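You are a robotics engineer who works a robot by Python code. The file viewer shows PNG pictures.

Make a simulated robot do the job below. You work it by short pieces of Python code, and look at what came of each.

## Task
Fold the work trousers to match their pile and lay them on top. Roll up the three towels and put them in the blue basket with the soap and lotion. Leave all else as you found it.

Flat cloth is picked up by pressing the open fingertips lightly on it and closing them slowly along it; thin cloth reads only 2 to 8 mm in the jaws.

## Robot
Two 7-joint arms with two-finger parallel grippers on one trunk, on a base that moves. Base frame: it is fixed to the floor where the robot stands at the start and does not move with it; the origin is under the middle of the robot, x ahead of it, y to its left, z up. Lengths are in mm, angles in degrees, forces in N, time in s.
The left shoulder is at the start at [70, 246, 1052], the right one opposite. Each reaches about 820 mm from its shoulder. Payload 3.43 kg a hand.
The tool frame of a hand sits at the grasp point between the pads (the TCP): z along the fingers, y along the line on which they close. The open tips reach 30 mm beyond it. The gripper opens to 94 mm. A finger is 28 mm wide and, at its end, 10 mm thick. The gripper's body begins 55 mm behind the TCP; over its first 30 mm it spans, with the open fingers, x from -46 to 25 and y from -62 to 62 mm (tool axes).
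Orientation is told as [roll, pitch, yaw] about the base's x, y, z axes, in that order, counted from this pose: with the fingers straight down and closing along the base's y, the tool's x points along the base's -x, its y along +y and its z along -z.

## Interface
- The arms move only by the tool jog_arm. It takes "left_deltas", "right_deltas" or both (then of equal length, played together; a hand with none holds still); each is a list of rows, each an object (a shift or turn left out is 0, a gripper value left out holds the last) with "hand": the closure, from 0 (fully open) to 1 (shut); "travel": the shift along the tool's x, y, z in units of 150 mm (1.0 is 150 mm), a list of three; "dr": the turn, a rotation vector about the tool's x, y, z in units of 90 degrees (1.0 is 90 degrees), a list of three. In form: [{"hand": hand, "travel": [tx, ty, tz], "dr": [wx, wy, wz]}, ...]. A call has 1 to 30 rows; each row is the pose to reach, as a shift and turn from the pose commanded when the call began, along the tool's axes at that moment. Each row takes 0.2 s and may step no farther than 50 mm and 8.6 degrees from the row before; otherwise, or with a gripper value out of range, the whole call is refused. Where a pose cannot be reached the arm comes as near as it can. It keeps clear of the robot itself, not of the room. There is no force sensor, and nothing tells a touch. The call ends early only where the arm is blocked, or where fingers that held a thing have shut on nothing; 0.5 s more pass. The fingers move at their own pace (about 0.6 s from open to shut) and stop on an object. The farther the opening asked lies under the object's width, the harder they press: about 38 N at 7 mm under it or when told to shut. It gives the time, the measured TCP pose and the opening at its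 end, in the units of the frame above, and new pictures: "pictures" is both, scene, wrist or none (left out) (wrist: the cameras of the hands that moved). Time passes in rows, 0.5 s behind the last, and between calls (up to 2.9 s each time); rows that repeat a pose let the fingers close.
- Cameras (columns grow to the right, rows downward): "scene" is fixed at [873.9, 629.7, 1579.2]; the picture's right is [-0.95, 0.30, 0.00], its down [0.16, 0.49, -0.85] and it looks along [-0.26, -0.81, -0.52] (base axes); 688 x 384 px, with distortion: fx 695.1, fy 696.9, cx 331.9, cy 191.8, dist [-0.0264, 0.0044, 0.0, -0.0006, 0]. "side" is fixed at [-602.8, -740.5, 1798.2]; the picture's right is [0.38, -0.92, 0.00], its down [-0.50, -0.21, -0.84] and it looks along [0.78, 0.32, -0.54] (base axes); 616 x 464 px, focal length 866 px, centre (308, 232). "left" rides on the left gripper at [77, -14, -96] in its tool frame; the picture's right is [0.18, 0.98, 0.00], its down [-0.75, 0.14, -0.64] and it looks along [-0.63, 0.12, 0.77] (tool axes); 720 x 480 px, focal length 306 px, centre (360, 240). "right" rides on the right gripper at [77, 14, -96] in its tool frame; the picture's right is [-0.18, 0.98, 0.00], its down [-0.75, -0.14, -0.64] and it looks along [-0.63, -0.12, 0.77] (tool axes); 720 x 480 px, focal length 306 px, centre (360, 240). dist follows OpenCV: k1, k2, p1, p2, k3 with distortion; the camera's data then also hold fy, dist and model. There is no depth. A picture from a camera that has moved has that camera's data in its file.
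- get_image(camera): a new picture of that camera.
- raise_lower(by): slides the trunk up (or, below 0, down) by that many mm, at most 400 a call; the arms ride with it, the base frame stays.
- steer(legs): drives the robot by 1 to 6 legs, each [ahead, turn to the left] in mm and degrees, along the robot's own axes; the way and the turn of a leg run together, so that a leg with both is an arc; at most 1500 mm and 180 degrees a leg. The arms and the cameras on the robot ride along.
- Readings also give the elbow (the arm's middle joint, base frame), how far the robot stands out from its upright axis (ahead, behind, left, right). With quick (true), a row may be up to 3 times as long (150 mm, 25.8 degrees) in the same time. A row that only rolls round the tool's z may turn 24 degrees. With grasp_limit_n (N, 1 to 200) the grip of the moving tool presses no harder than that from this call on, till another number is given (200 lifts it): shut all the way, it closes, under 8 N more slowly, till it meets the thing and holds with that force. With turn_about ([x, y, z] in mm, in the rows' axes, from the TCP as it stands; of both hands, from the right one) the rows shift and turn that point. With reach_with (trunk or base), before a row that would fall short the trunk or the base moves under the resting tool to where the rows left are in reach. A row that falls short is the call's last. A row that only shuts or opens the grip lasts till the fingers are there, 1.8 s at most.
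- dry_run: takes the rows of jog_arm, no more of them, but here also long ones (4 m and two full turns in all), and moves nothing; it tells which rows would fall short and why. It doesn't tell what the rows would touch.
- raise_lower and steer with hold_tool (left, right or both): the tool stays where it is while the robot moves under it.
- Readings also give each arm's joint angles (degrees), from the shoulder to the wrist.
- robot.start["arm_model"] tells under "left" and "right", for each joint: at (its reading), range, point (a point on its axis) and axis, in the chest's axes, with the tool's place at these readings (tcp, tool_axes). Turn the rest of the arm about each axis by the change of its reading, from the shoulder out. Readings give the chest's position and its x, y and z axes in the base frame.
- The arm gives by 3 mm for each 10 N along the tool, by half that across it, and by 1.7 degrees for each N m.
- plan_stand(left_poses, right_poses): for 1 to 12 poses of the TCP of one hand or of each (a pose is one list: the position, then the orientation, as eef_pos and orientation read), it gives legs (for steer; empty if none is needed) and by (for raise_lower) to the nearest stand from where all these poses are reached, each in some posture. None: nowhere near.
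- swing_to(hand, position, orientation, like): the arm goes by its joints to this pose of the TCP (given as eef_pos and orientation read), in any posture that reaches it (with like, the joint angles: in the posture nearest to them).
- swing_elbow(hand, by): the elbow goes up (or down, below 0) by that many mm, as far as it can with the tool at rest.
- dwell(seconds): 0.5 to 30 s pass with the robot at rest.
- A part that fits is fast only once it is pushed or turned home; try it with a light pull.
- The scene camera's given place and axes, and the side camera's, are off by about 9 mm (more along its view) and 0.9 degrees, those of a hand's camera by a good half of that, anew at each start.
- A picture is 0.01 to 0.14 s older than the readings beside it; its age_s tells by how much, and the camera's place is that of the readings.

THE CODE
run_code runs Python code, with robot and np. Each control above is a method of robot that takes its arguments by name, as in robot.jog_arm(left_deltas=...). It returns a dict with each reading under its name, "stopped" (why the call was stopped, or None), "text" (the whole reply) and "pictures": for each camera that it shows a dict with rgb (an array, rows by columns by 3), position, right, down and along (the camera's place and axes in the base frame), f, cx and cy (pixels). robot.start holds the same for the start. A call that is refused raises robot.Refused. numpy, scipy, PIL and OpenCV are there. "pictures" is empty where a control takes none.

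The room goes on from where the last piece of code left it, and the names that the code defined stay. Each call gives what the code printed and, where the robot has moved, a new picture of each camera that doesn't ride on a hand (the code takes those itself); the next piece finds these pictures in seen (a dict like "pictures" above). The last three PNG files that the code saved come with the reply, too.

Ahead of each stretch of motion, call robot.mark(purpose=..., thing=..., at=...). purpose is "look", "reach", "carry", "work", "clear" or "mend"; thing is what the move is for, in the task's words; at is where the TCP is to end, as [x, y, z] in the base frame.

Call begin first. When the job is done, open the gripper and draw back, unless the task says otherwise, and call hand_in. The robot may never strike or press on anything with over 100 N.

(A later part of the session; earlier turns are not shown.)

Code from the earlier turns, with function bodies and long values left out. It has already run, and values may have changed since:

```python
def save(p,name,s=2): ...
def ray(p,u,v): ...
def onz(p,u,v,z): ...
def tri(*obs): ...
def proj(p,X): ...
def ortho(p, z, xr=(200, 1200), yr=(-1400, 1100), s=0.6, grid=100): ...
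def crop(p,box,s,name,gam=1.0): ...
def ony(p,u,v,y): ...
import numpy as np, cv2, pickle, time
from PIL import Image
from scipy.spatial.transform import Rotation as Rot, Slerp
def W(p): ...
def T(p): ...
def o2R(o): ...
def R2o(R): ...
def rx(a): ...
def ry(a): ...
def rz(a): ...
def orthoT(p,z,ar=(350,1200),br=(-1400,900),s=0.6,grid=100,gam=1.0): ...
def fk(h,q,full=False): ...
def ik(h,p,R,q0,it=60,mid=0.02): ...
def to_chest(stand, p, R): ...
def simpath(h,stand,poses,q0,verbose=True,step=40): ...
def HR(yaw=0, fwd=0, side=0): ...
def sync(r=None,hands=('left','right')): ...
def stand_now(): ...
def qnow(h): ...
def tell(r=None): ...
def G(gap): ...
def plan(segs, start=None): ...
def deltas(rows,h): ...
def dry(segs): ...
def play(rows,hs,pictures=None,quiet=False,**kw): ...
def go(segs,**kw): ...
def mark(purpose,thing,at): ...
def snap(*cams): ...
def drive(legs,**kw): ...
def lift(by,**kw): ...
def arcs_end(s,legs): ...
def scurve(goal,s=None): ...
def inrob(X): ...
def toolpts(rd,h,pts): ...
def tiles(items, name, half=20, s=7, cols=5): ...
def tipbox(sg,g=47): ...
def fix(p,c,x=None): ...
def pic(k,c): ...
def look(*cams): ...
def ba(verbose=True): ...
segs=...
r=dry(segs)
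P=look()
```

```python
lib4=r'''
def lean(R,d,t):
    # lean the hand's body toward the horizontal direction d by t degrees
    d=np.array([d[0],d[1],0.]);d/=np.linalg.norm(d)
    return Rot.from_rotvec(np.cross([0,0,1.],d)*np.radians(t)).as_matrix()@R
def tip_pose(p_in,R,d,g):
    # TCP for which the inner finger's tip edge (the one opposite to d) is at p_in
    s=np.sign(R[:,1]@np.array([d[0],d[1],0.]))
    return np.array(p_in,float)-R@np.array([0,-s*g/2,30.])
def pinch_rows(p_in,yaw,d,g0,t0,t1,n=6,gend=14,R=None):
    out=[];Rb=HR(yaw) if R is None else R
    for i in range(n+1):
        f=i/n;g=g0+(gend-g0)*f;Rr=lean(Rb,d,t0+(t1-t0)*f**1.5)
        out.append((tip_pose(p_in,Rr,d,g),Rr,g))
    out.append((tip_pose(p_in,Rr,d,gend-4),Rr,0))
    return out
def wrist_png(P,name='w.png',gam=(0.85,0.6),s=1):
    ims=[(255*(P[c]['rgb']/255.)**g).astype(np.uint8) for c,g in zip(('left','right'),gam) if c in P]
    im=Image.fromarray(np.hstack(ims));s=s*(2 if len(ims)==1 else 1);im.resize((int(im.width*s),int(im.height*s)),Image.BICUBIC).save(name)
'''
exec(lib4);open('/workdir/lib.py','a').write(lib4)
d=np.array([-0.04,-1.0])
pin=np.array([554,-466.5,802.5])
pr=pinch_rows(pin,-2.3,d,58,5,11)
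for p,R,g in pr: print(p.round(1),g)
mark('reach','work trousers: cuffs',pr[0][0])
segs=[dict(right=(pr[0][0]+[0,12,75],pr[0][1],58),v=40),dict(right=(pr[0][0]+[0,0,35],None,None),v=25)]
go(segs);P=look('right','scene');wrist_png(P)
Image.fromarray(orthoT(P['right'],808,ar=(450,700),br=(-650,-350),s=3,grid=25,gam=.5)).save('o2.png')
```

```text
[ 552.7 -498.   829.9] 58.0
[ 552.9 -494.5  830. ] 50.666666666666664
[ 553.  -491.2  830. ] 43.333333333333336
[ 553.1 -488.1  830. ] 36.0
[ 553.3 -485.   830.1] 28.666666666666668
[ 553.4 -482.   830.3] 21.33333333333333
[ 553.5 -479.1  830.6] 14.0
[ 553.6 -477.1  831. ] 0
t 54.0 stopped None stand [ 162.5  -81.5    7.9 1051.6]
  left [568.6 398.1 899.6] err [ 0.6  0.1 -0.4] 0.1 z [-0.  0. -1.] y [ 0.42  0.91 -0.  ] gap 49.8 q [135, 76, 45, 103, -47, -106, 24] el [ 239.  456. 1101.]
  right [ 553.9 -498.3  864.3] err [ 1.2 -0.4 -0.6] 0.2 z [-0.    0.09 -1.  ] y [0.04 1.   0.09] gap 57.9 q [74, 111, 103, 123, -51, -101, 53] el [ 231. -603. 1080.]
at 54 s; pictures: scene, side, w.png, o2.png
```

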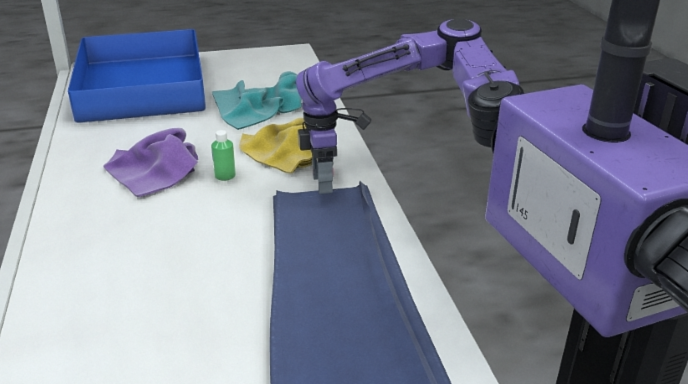

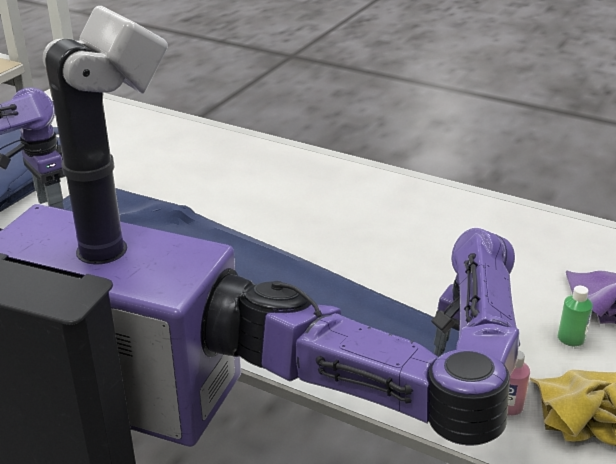

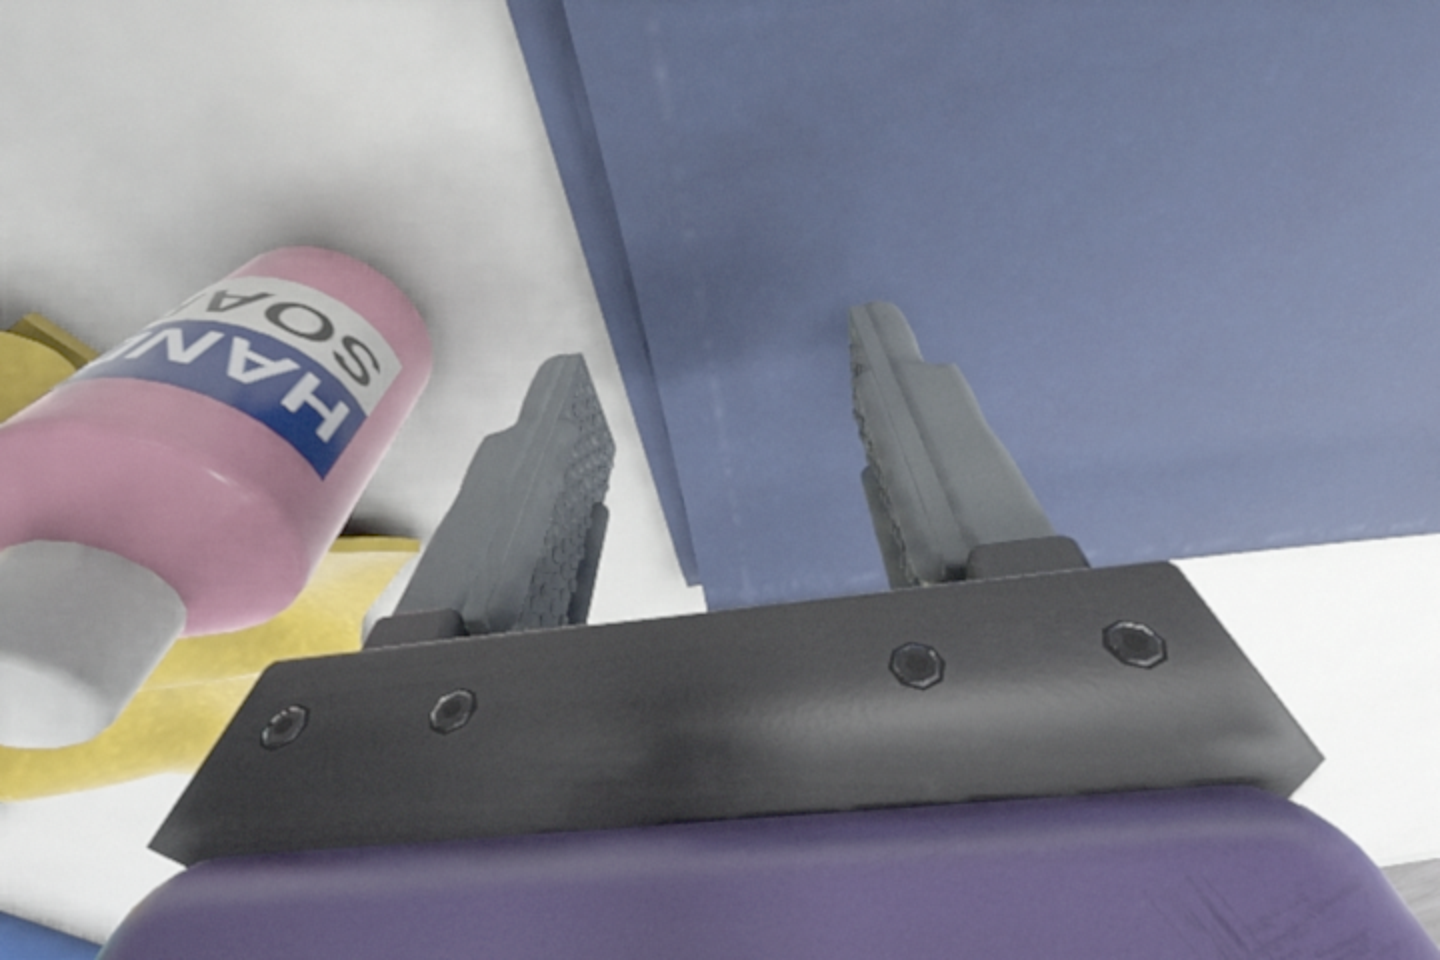

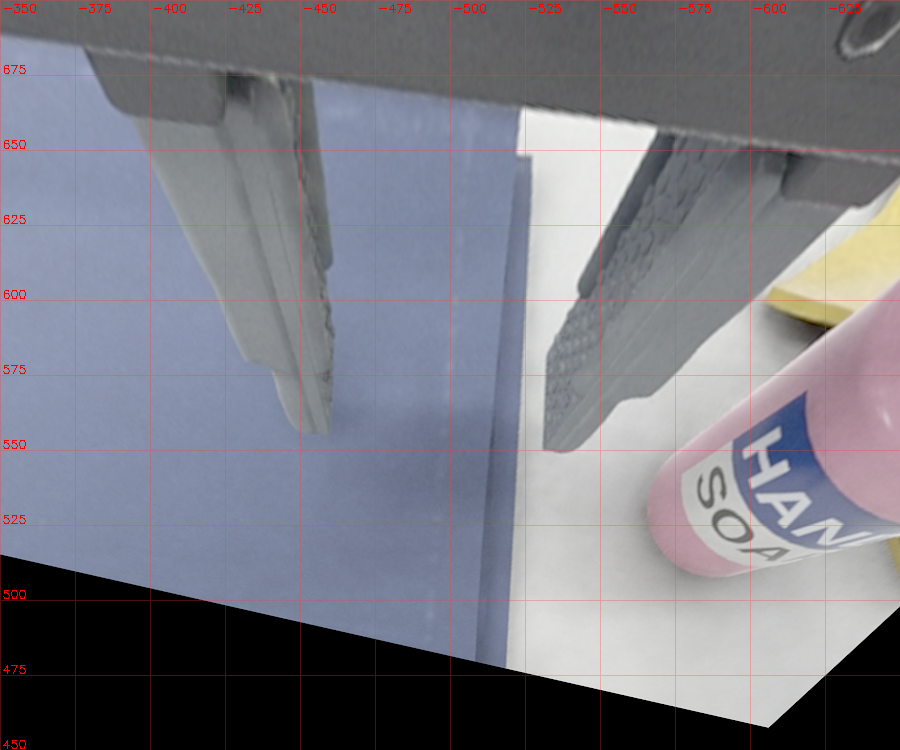

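```python
pin=np.array([553,-468.3,802.0])
pr=pinch_rows(pin,-3,d,58,5,11)
mark('work','work trousers: fold the cuffs in',(572,-20,850))
r=go([dict(right=(pr[0][0]+[0,0,12],pr[0][1],58),v=25),dict(right=pr[0],v=7)])
go([dict(right=x) for x in pr[1:]]+[dict(right=(None,None,0),n=2),
   dict(right=((554,-470,860),lean(HR(-2.5),d,6),0),v=18),dict(right=((556,-440,905),lean(HR(-2.3),d,0),0),v=30)])
P=look('right','scene','side');wrist_png(P);crop(P['scene'],(170,90,470,384),3,'c1.png',0.6)
```

```text
t 55.0 stopped None stand [ 161.4  -80.1    7.9 1051.8]
  left [567.7 399.2 899.3] err [-0.3  1.2 -0.7] 0.1 z [ 0.  0. -1.] y [0.42 0.91 0.  ] gap 49.8 q [135, 76, 45, 103, -47, -106, 24] el [ 239.  456. 1101.]
  right [ 552.2 -499.2  833.2] err [0.8 0.5 3.8] 0.6 z [ 0.01  0.08 -1.  ] y [0.05 1.   0.08] gap 57.9 q [74, 111, 98, 123, -57, -94, 51] el [ 233. -604. 1077.]
t 58.2 stopped None stand [ 162.3  -81.6    7.9 1051.6]
  left [568.7 397.9 899.7] err [ 0.7 -0.1 -0.3] 0.1 z [-0.  0. -1.] y [ 0.42  0.91 -0.  ] gap 49.8 q [135, 76, 45, 103, -47, -106, 24] el [ 239.  456. 1101.]
  right [ 556.7 -440.7  905.2] err [ 0.7 -0.7  0.2] 0.3 z [ 0.  0. -1.] y [0.04 1.   0.  ] gap 7.7 q [74, 104, 112, 130, -45, -113, 74] el [ 265. -606. 1075.]
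at 58 s; pictures: scene, side, w.png, c1.png
```

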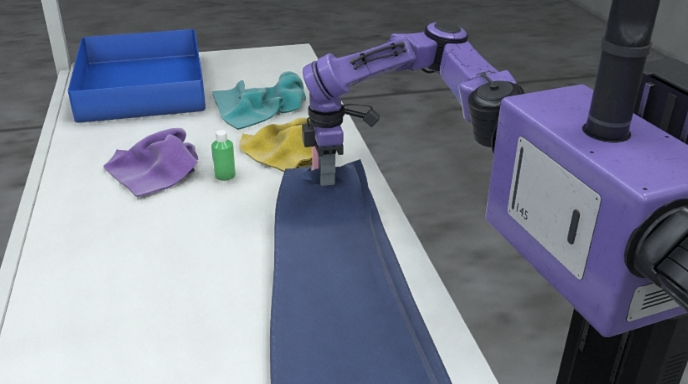

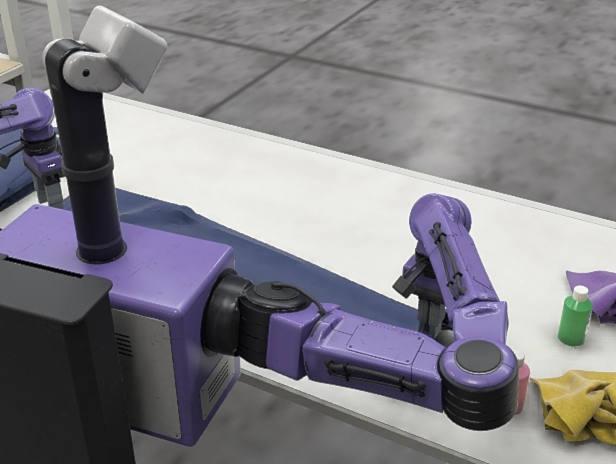

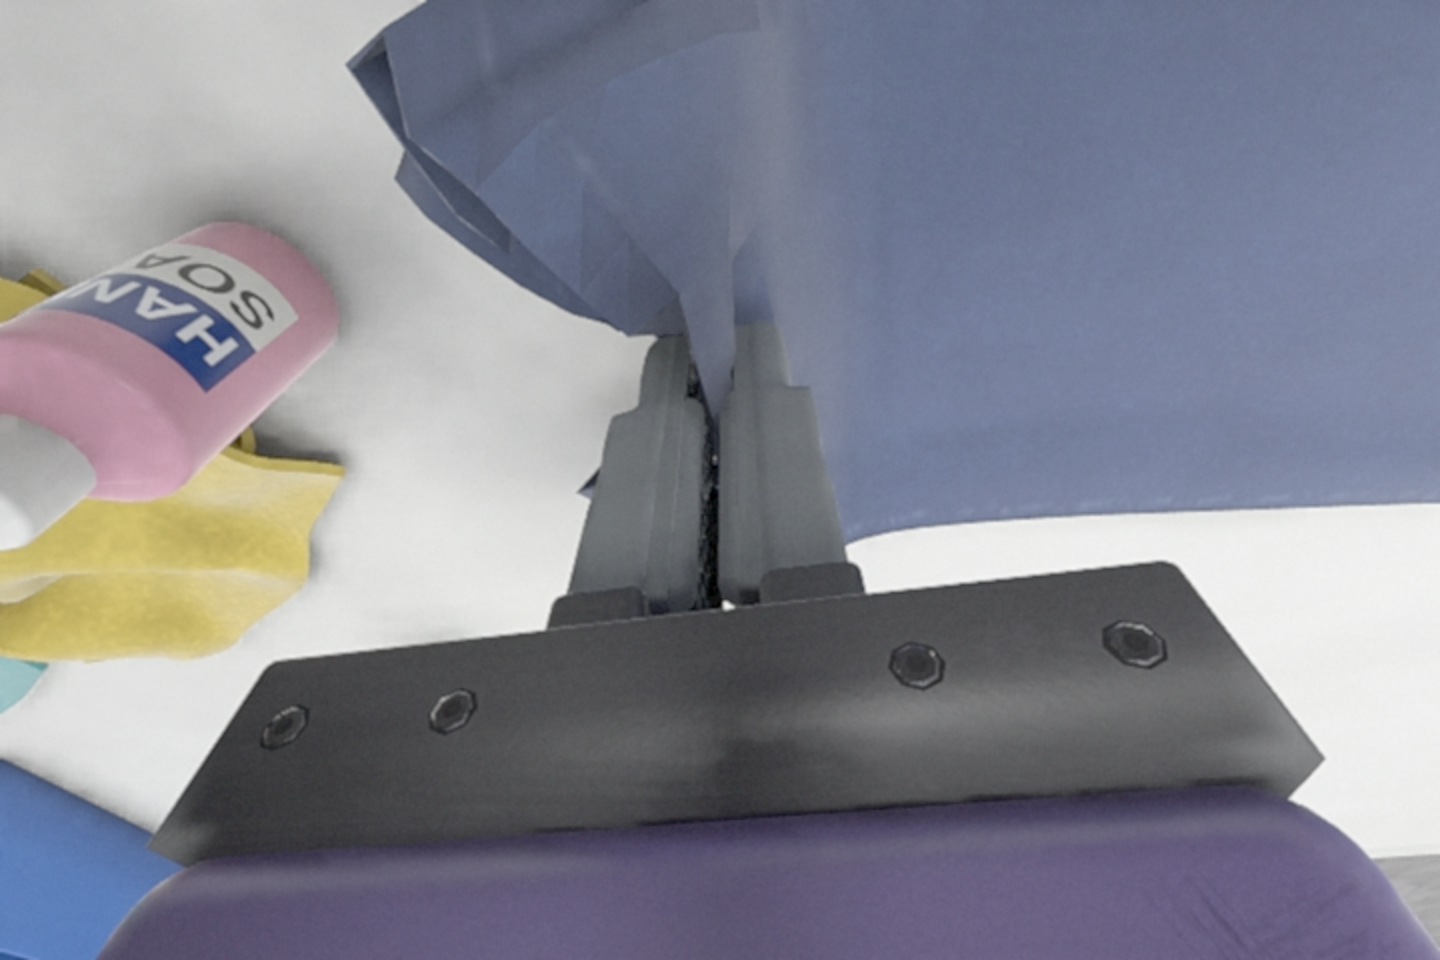

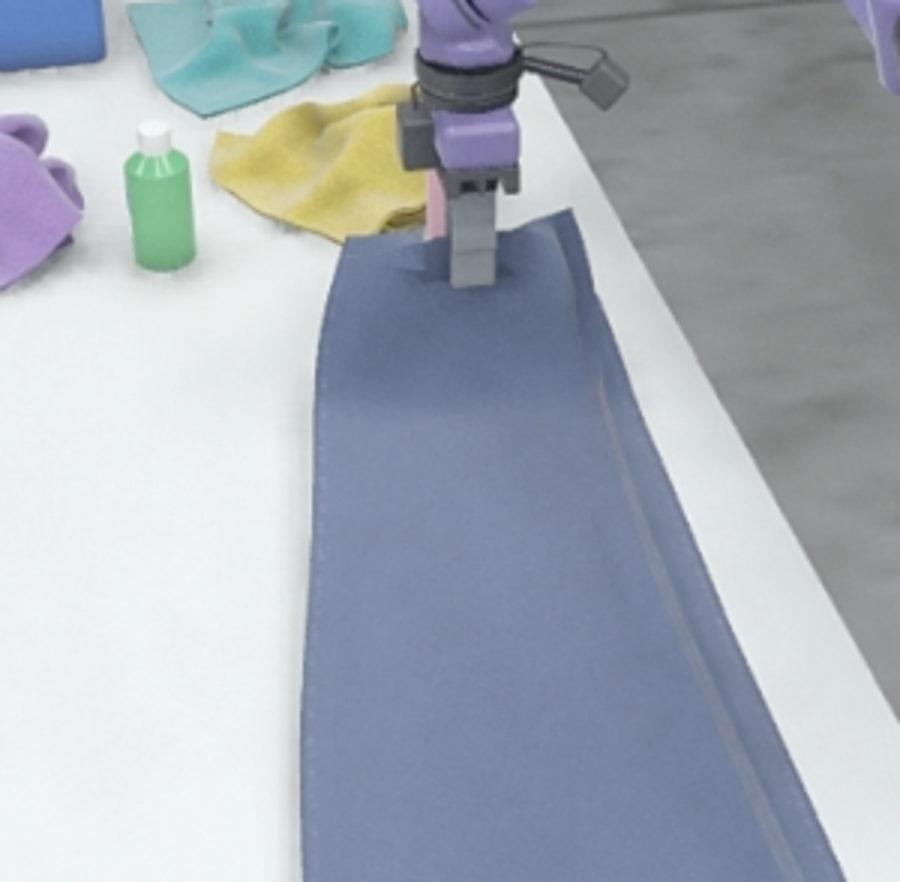

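```python
Rb=HR(-2.3);e=np.array([0.04,1.0])
def atip(p,R): return np.array(p,float)-30*R[:,2]
wp=[((558,-380,912),6),((562,-290,932),14),((565,-200,922),22),((568,-120,890),28),((570,-60,852),32),((571,-31,828),35)]
segs=[dict(right=(atip(p,lean(Rb,e,t)),lean(Rb,e,t),0),v=36) for p,t in wp];segs[-1]['v']=20
r=dry(segs);assert 'every row' in r['text']
go(segs);P=look();wrist_png(P);crop(P['side'],(100,150,520,430),3,'c1.png',0.6)
```

```text
every row is in reach
t 62.5 stopped None stand [ 162.3  -81.2    7.9 1051.7]
  left [568.8 398.2 899.5] err [ 0.8  0.2 -0.5] 0.1 z [-0.  0. -1.] y [ 0.42  0.91 -0.  ] gap 49.8 q [135, 76, 45, 103, -47, -106, 24] el [ 239.  456. 1101.]
  right [572.3 -13.7 852.4] err [ 0.6  0.1 -0.2] 0.2 z [-0.02 -0.57 -0.82] y [ 0.03  0.82 -0.57] gap 7.2 q [103, -5, 70, 80, -22, -136, 141] el [ 536. -224. 1104.]
at 63 s; pictures: scene, side, w.png, c1.png
```

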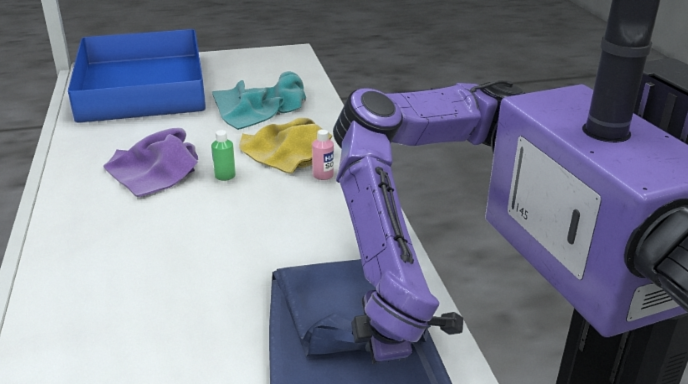

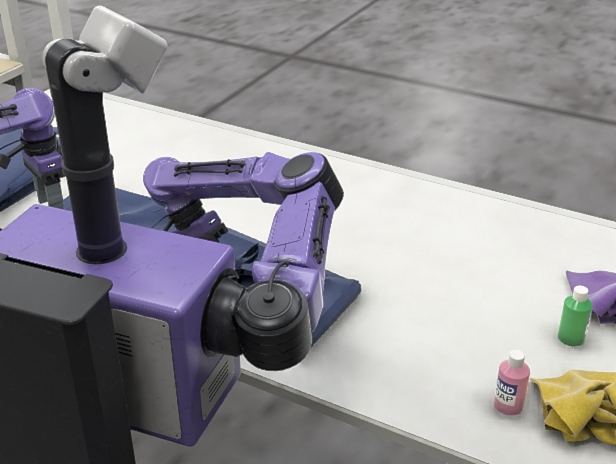

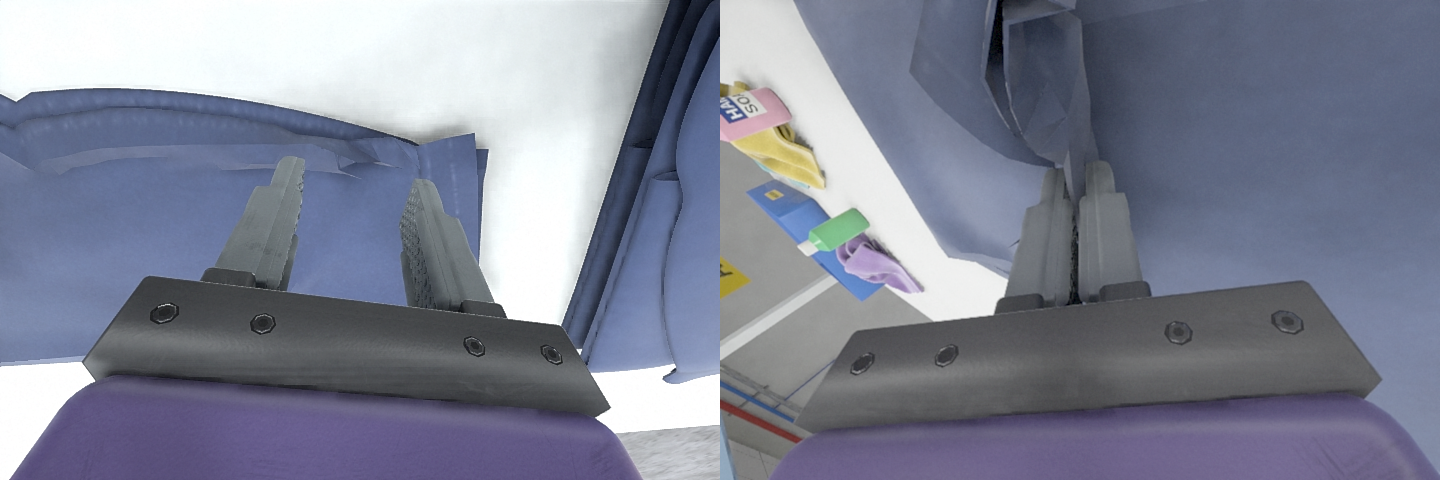

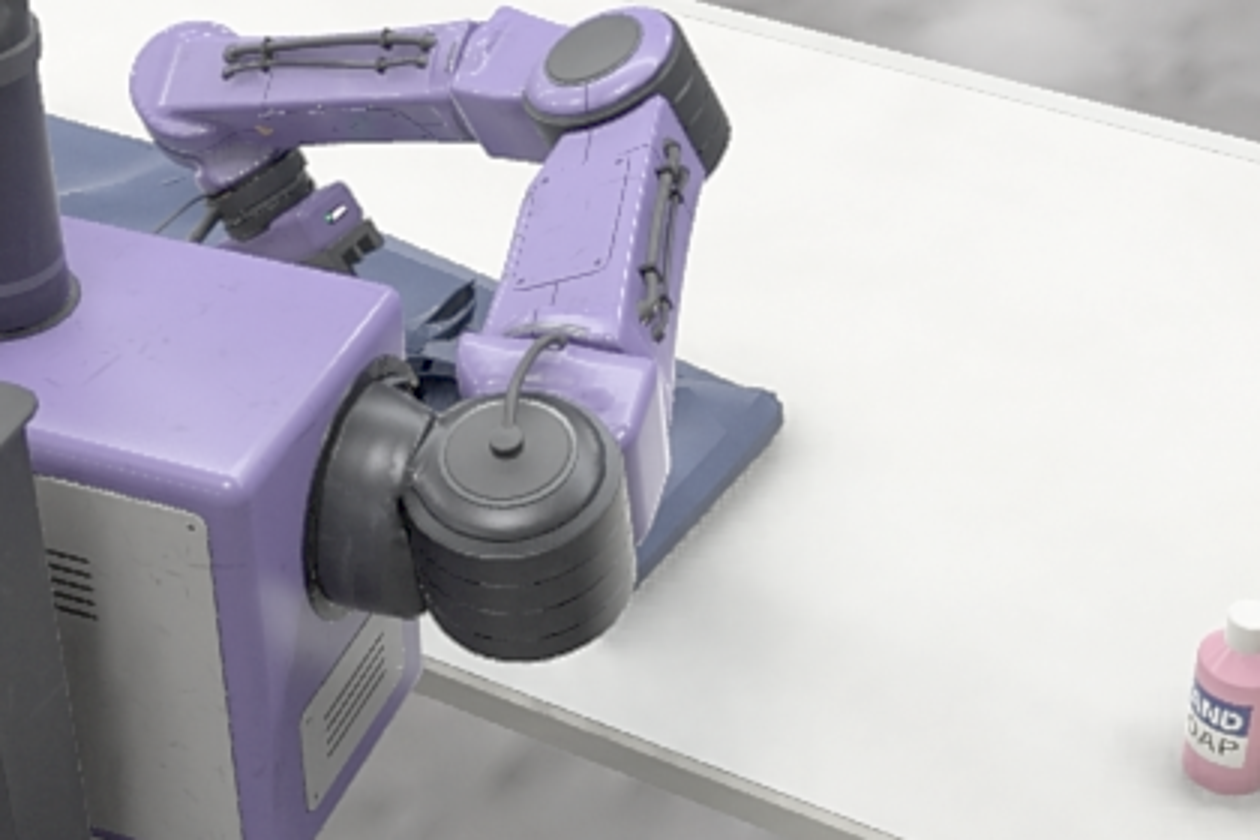

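```python
Image.fromarray(np.hstack([orthoT(P['side'],815,ar=(400,850),br=(-350,100),s=1.5,gam=.7,grid=50),orthoT(P['scene'],815,ar=(400,850),br=(-350,100),s=1.5,gam=.6,grid=50)])).save('o1.png')
crop(P['scene'],(240,230,470,384),5,'c1.png',0.5)
```

```text
at 63 s; pictures: o1.png, c1.png
```

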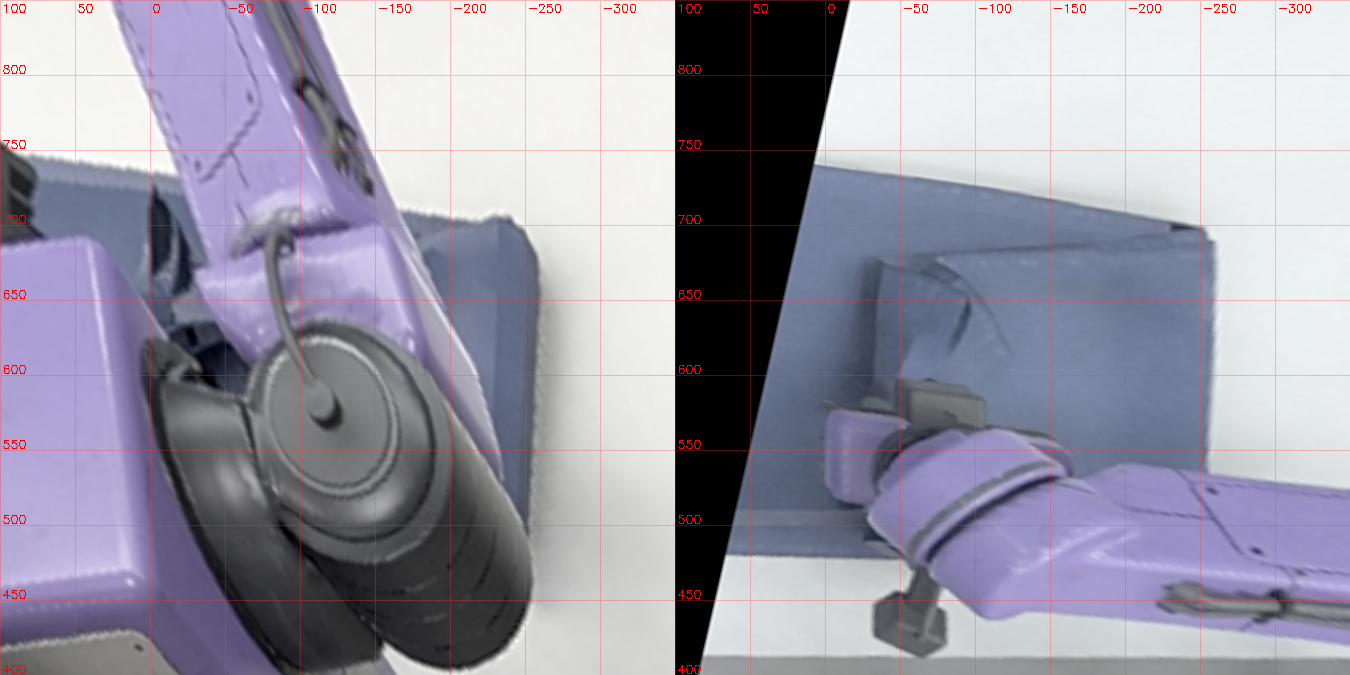

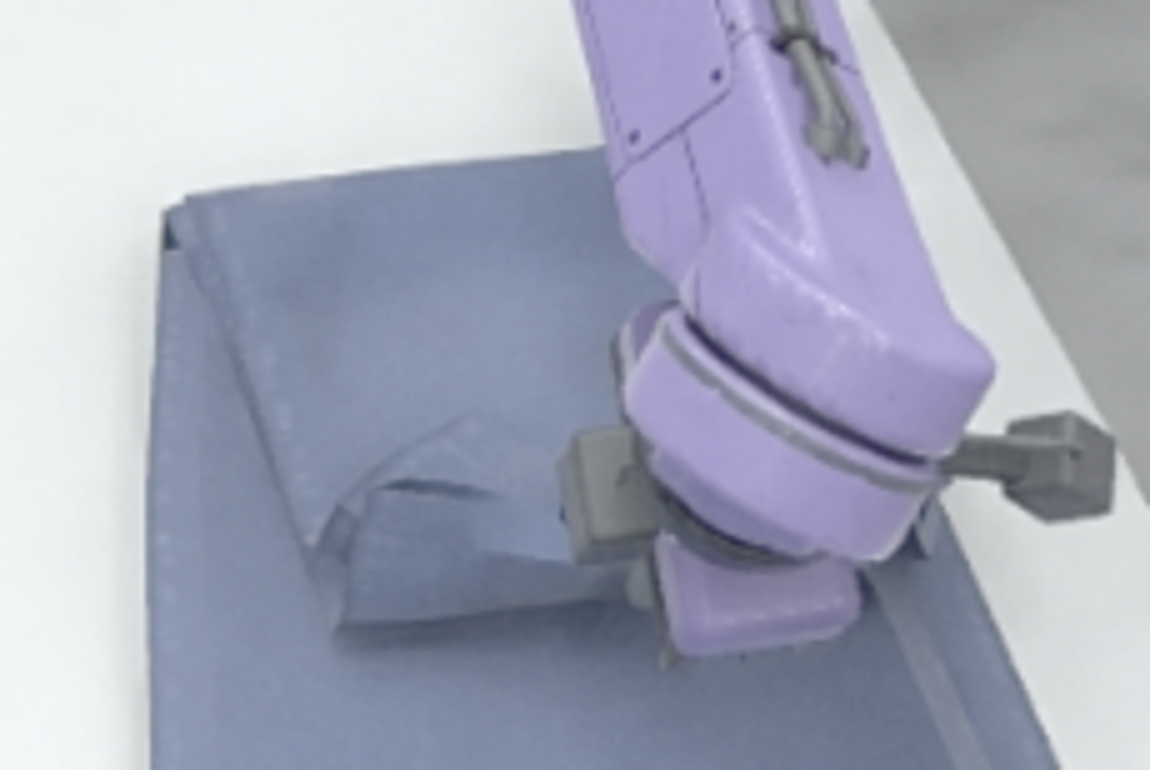

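```python
mark('work','work trousers: smooth the cuffs down',(574,55,847))
segs=[dict(right=((571,-28,853),lean(Rb,e,18),42),n=2),dict(right=((570,-45,847),lean(Rb,e,0),70),n=3),
 dict(right=((574,48,845),None,70),v=20),dict(right=((576,52,905),None,70),v=30)]
r=dry(segs);assert 'every row' in r['text']
go(segs);P=look();wrist_png(P)
Image.fromarray(np.hstack([orthoT(P['right'],815,ar=(400,850),br=(-300,200),s=1.5,gam=.5,grid=50),orthoT(P['scene'],815,ar=(400,850),br=(-300,200),s=1.5,gam=.6,grid=50)])).save('o1.png')
```

```text
every row is in reach
t 66.0 stopped None stand [ 162.3  -81.1    7.9 1052.8]
  left [568.7 398.3 899.4] err [ 0.7  0.3 -0.6] 0.1 z [-0.  0. -1.] y [ 0.42  0.91 -0.  ] gap 49.8 q [135, 76, 45, 103, -47, -105, 23] el [ 239.  456. 1102.]
  right [577.   52.6 904.7] err [ 1.   0.6 -0.3] 0.2 z [ 0.  0. -1.] y [0.04 1.   0.  ] gap 70.2 q [93, 7, 93, 90, -49, -115, 131] el [ 553. -282. 1071.]
at 66 s; pictures: scene, side, w.png, o1.png
```

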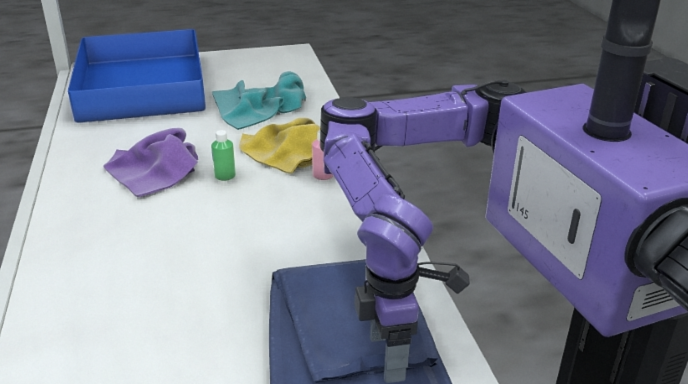

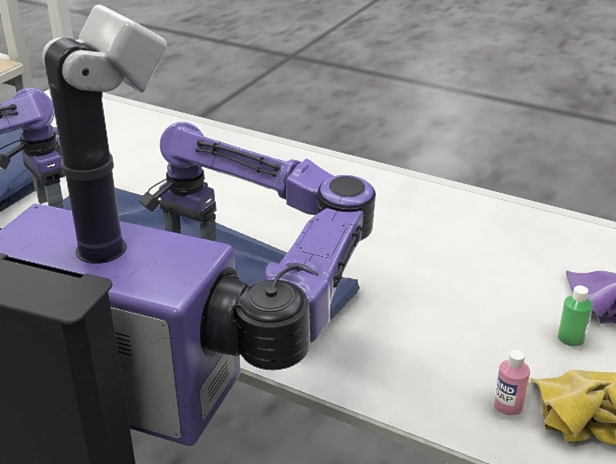

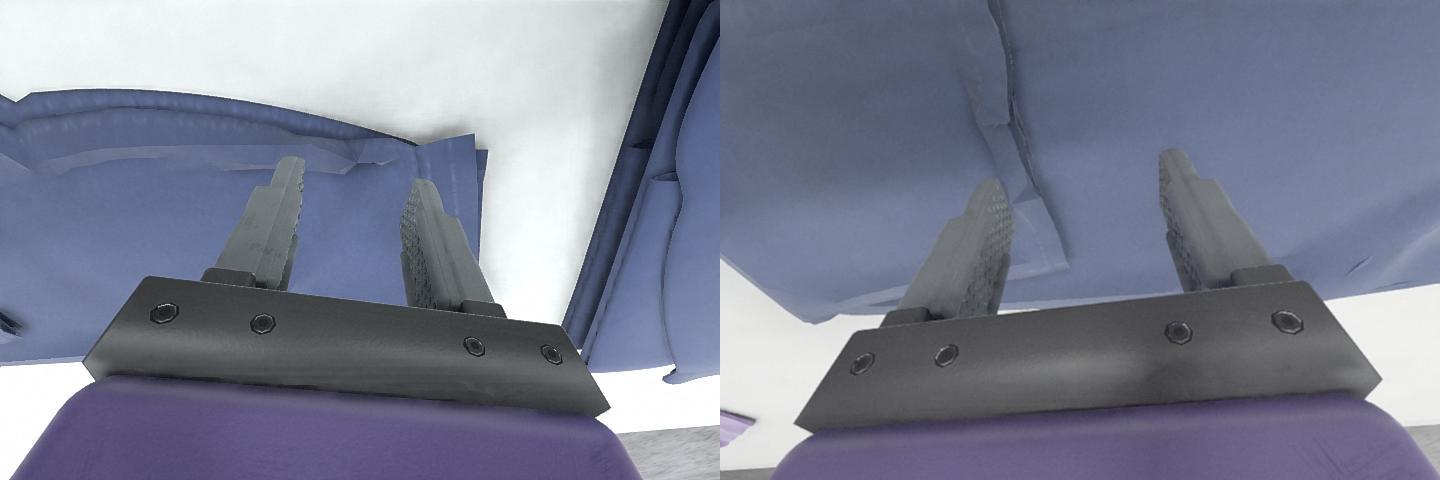

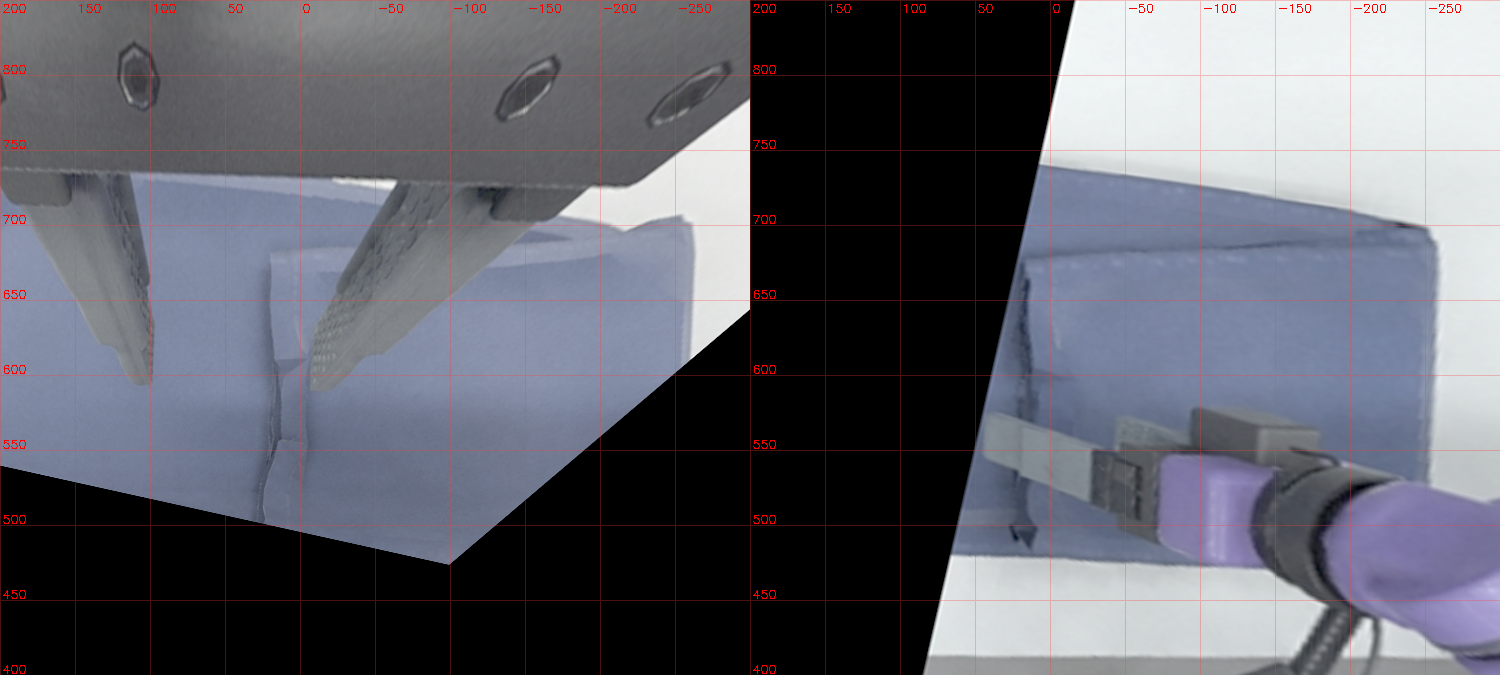

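```python
d=np.array([0.04,1.0])
pin=np.array([675,424,802.0]);pr=pinch_rows(pin,-2.3,d,58,5,11)
mark('reach','work trousers: waistband',pr[0][0])
segs=[dict(left=(pr[0][0]+[0,-8,62],pr[0][1],58),right=((545,-430,985),HR(-2.3),88))]
r=dry(segs);assert 'every row' in r['text']
go(segs);P=look();wrist_png(P)
Image.fromarray(np.hstack([orthoT(P['left'],808,ar=(550,850),br=(300,600),s=2.2,gam=.7,grid=25),orthoT(P['scene'],815,ar=(450,750),br=(-280,20),s=2.2,gam=.6,grid=50)])).save('o1.png')
```

```text
every row is in reach
t 69.0 stopped None stand [ 162.3  -81.5    7.9 1052.2]
  left [677.3 447.7 890.9] err [ 1.1  0.2 -0.5] 0.1 z [-0.01 -0.09 -1.  ] y [ 0.04  1.   -0.09] gap 58.7 q [118, 52, 47, 63, -31, -97, 22] el [ 350.  409. 1126.]
  right [ 546.1 -430.1  984.7] err [ 1.1 -0.1 -0.3] 0.2 z [-0. -0. -1.] y [ 0.04  1.   -0.  ] gap 86.2 q [104, 99, 101, 128, -20, -143, 98] el [ 288. -606. 1054.]
at 69 s; pictures: scene, side, w.png, o1.png
```

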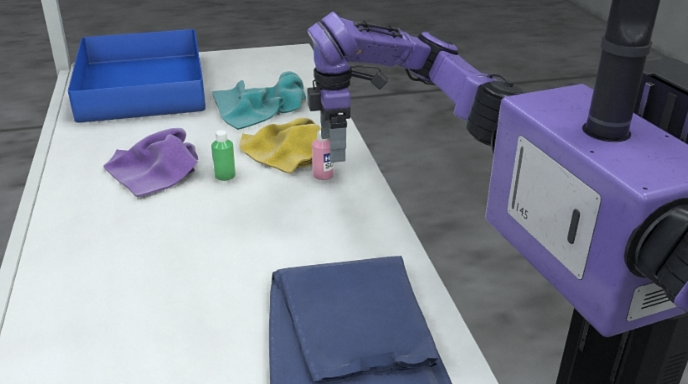

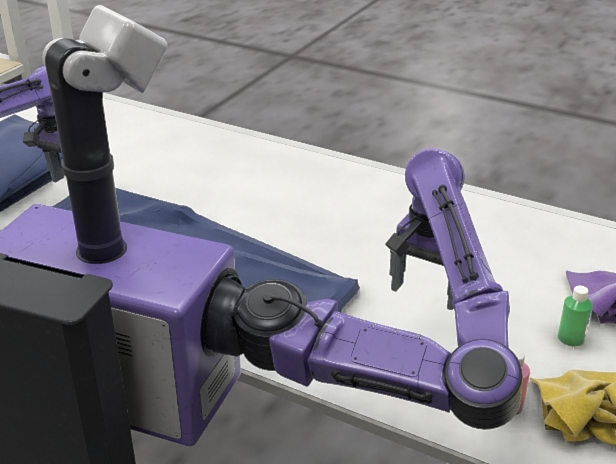

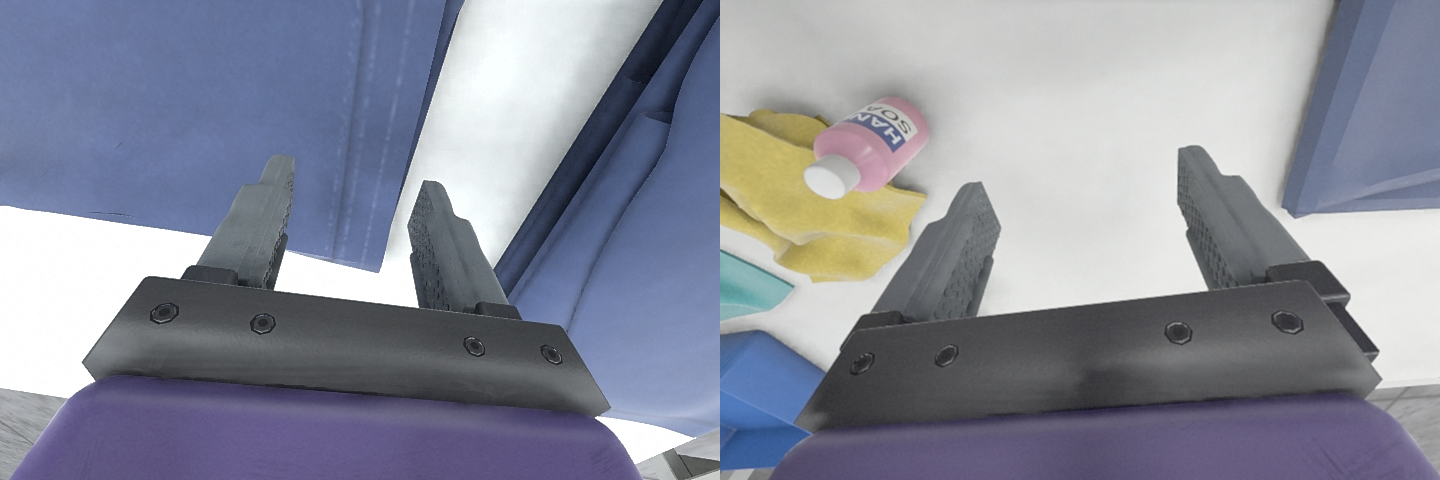

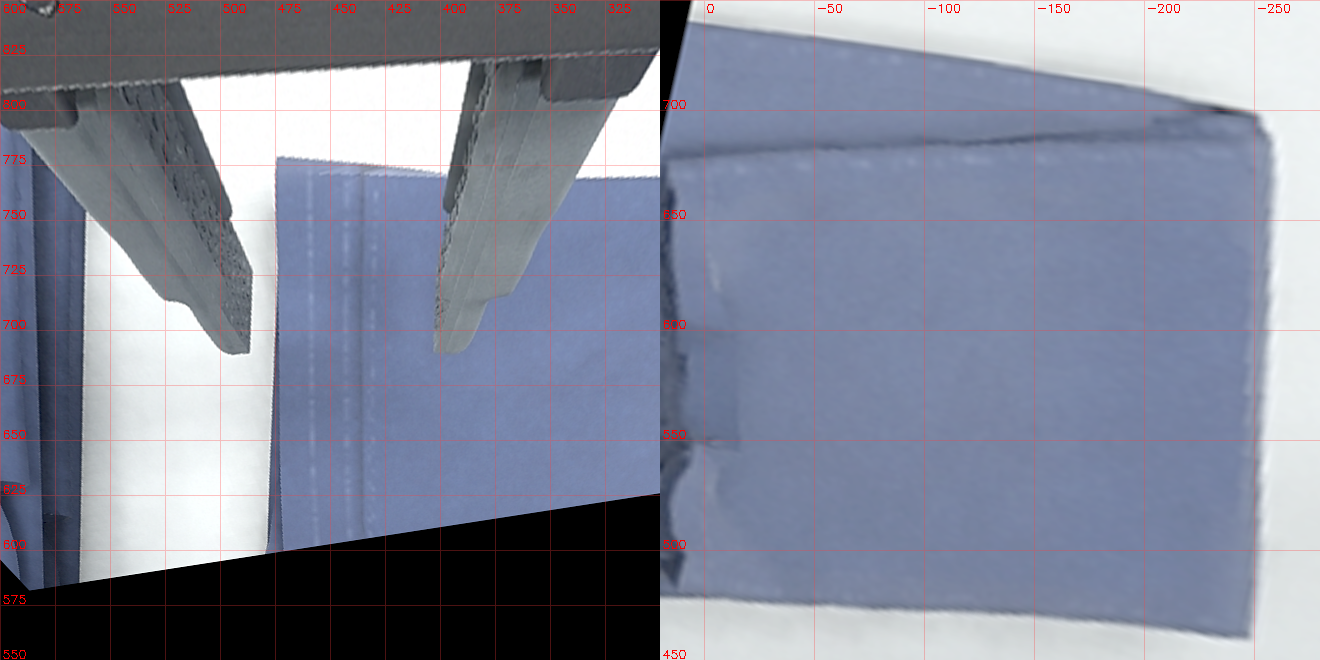

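```python
d=np.array([0.025,1.0]);Rb=HR(-1.5)
pin=np.array([674,423,802.0]);pr=pinch_rows(pin,-1.5,d,58,5,11)
r=go([dict(left=(pr[0][0]+[0,0,12],pr[0][1],58),v=25),dict(left=pr[0],v=7)])
mark('work','work trousers: fold the waist over the cuffs',(649,-211,868))
go([dict(left=x) for x in pr[1:]]+[dict(left=(None,None,0),n=2),
   dict(left=(atip((674,418,830),lean(Rb,d,6)),lean(Rb,d,6),0),v=18),dict(left=(atip((672,385,880),Rb),Rb,0),v=30)])
P=look('left','side');wrist_png(P)
```

```text
t 70.4 stopped None stand [ 161.3  -82.3    7.9 1052.4]
  left [675.7 454.5 833.7] err [0.9 0.  4.3] 0.3 z [ 0.   -0.08 -1.  ] y [ 0.03  1.   -0.08] gap 58.7 q [110, 52, 48, 62, -35, -89, 17] el [ 356.  411. 1102.]
  right [ 545.2 -430.8  984.8] err [ 0.2 -0.8 -0.2] 0.2 z [-0. -0. -1.] y [ 0.04  1.   -0.  ] gap 86.2 q [104, 99, 101, 128, -20, -143, 98] el [ 288. -606. 1054.]
t 73.7 stopped None stand [ 162.6  -81.1    7.9 1052.1]
  left [673.1 385.4 909. ] err [ 1.1  0.4 -1. ] 0.2 z [-0. -0. -1.] y [ 0.03  1.   -0.  ] gap 14.7 q [125, 51, 45, 78, -37, -95, 36] el [ 341.  407. 1148.]
  right [ 546.3 -429.7  984.7] err [ 1.3  0.3 -0.3] 0.3 z [-0.01 -0.   -1.  ] y [ 0.04  1.   -0.  ] gap 86.2 q [104, 99, 101, 128, -20, -143, 98] el [ 288. -606. 1054.]
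at 74 s; pictures: scene, side, w.png
```

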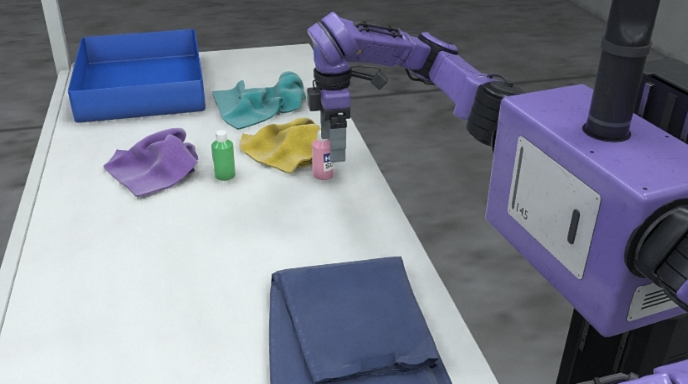

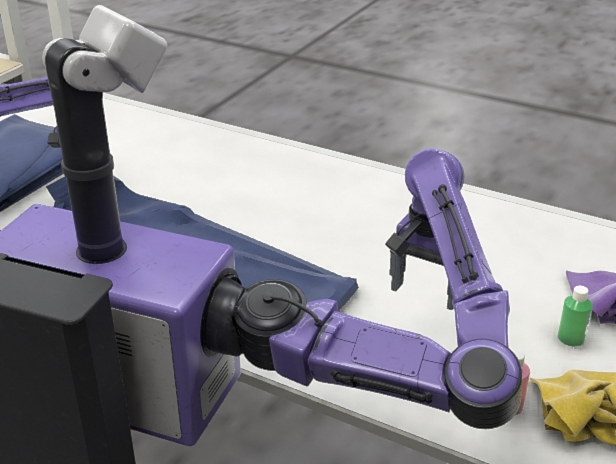

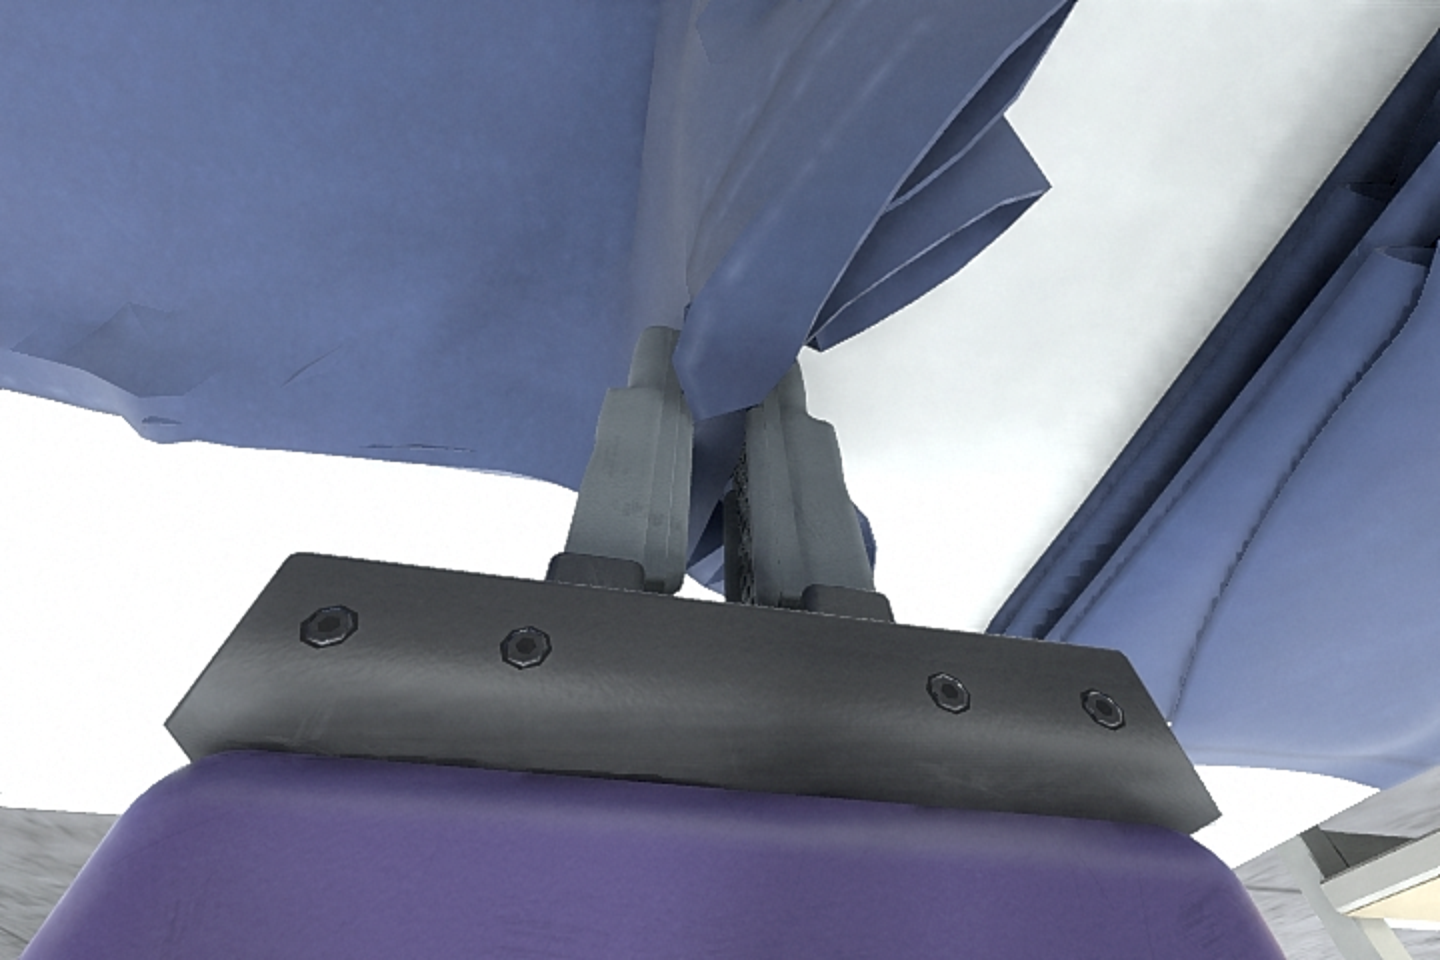

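```python
e=np.array([-0.04,-1.0]);Rb=HR(-2.3)
for tend in (12,6,0):
    wp=[((669,320,938),7),((664,220,975),14),((660,110,985),20),((656,0,960),22),((652,-100,912),(20+tend)/2),((650,-170,866),tend+2),((649,-211,840),tend)]
    segs=[dict(left=(atip(p,lean(Rb,e,t)),lean(Rb,e,t),0),v=38) for p,t in wp];segs[-1]['v']=18
    r=dry(segs)
    if 'every row' in r['text']: break
else: raise SystemExit
print(tend)
go(segs);P=look();wrist_png(P);crop(P['side'],(100,150,520,430),3,'c1.png',0.6)
Image.fromarray(np.hstack([orthoT(P['side'],825,ar=(400,850),br=(-330,170),s=1.5,gam=.7,grid=50),orthoT(P['scene'],825,ar=(400,850),br=(-330,170),s=1.5,gam=.6,grid=50)])).save('o1.png')
```

```text
left hand would fall short: row 6, 7 (row 6: joint 2 at its end (1 is at the shoulder); short by 10.0 mm and 0.0 degrees; no clear posture reaches the last pose from here; it does with the tool turned by [-12.0, -9.0, -2.0] degrees about the base axes; with reach_with the robot looks for a place from which the rows are in reach)
left hand would fall short: row 7 (row 7: joint 2 at its end (1 is at the shoulder); short by 23.0 mm and 1.0 degrees; no clear posture reaches the last pose from here; it does with the base 100.0 mm ahead and 0.0 to the left; it does with the tool turned by [-15.0, 2.0, 0.0] degrees about the base axes; with reach_with the robot looks for a place from which the rows are in reach)
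every row is in reach
0
t 79.3 stopped None stand [ 162.5  -81.3    7.9 1051.8]
  left [ 649.7 -210.3  870. ] err [0.7 0.7 0. ] 0.3 z [-0.01  0.   -1.  ] y [0.04 1.   0.  ] gap 14.6 q [100, -23, 76, 49, -40, -101, 90] el [ 467.   69. 1090.]
  right [ 546.2 -429.9  984.7] err [ 1.2  0.1 -0.3] 0.2 z [-0. -0. -1.] y [ 0.04  1.   -0.  ] gap 86.2 q [104, 99, 101, 128, -20, -143, 98] el [ 288. -606. 1053.]
at 79 s; pictures: scene, side, w.png, c1.png, o1.png
```

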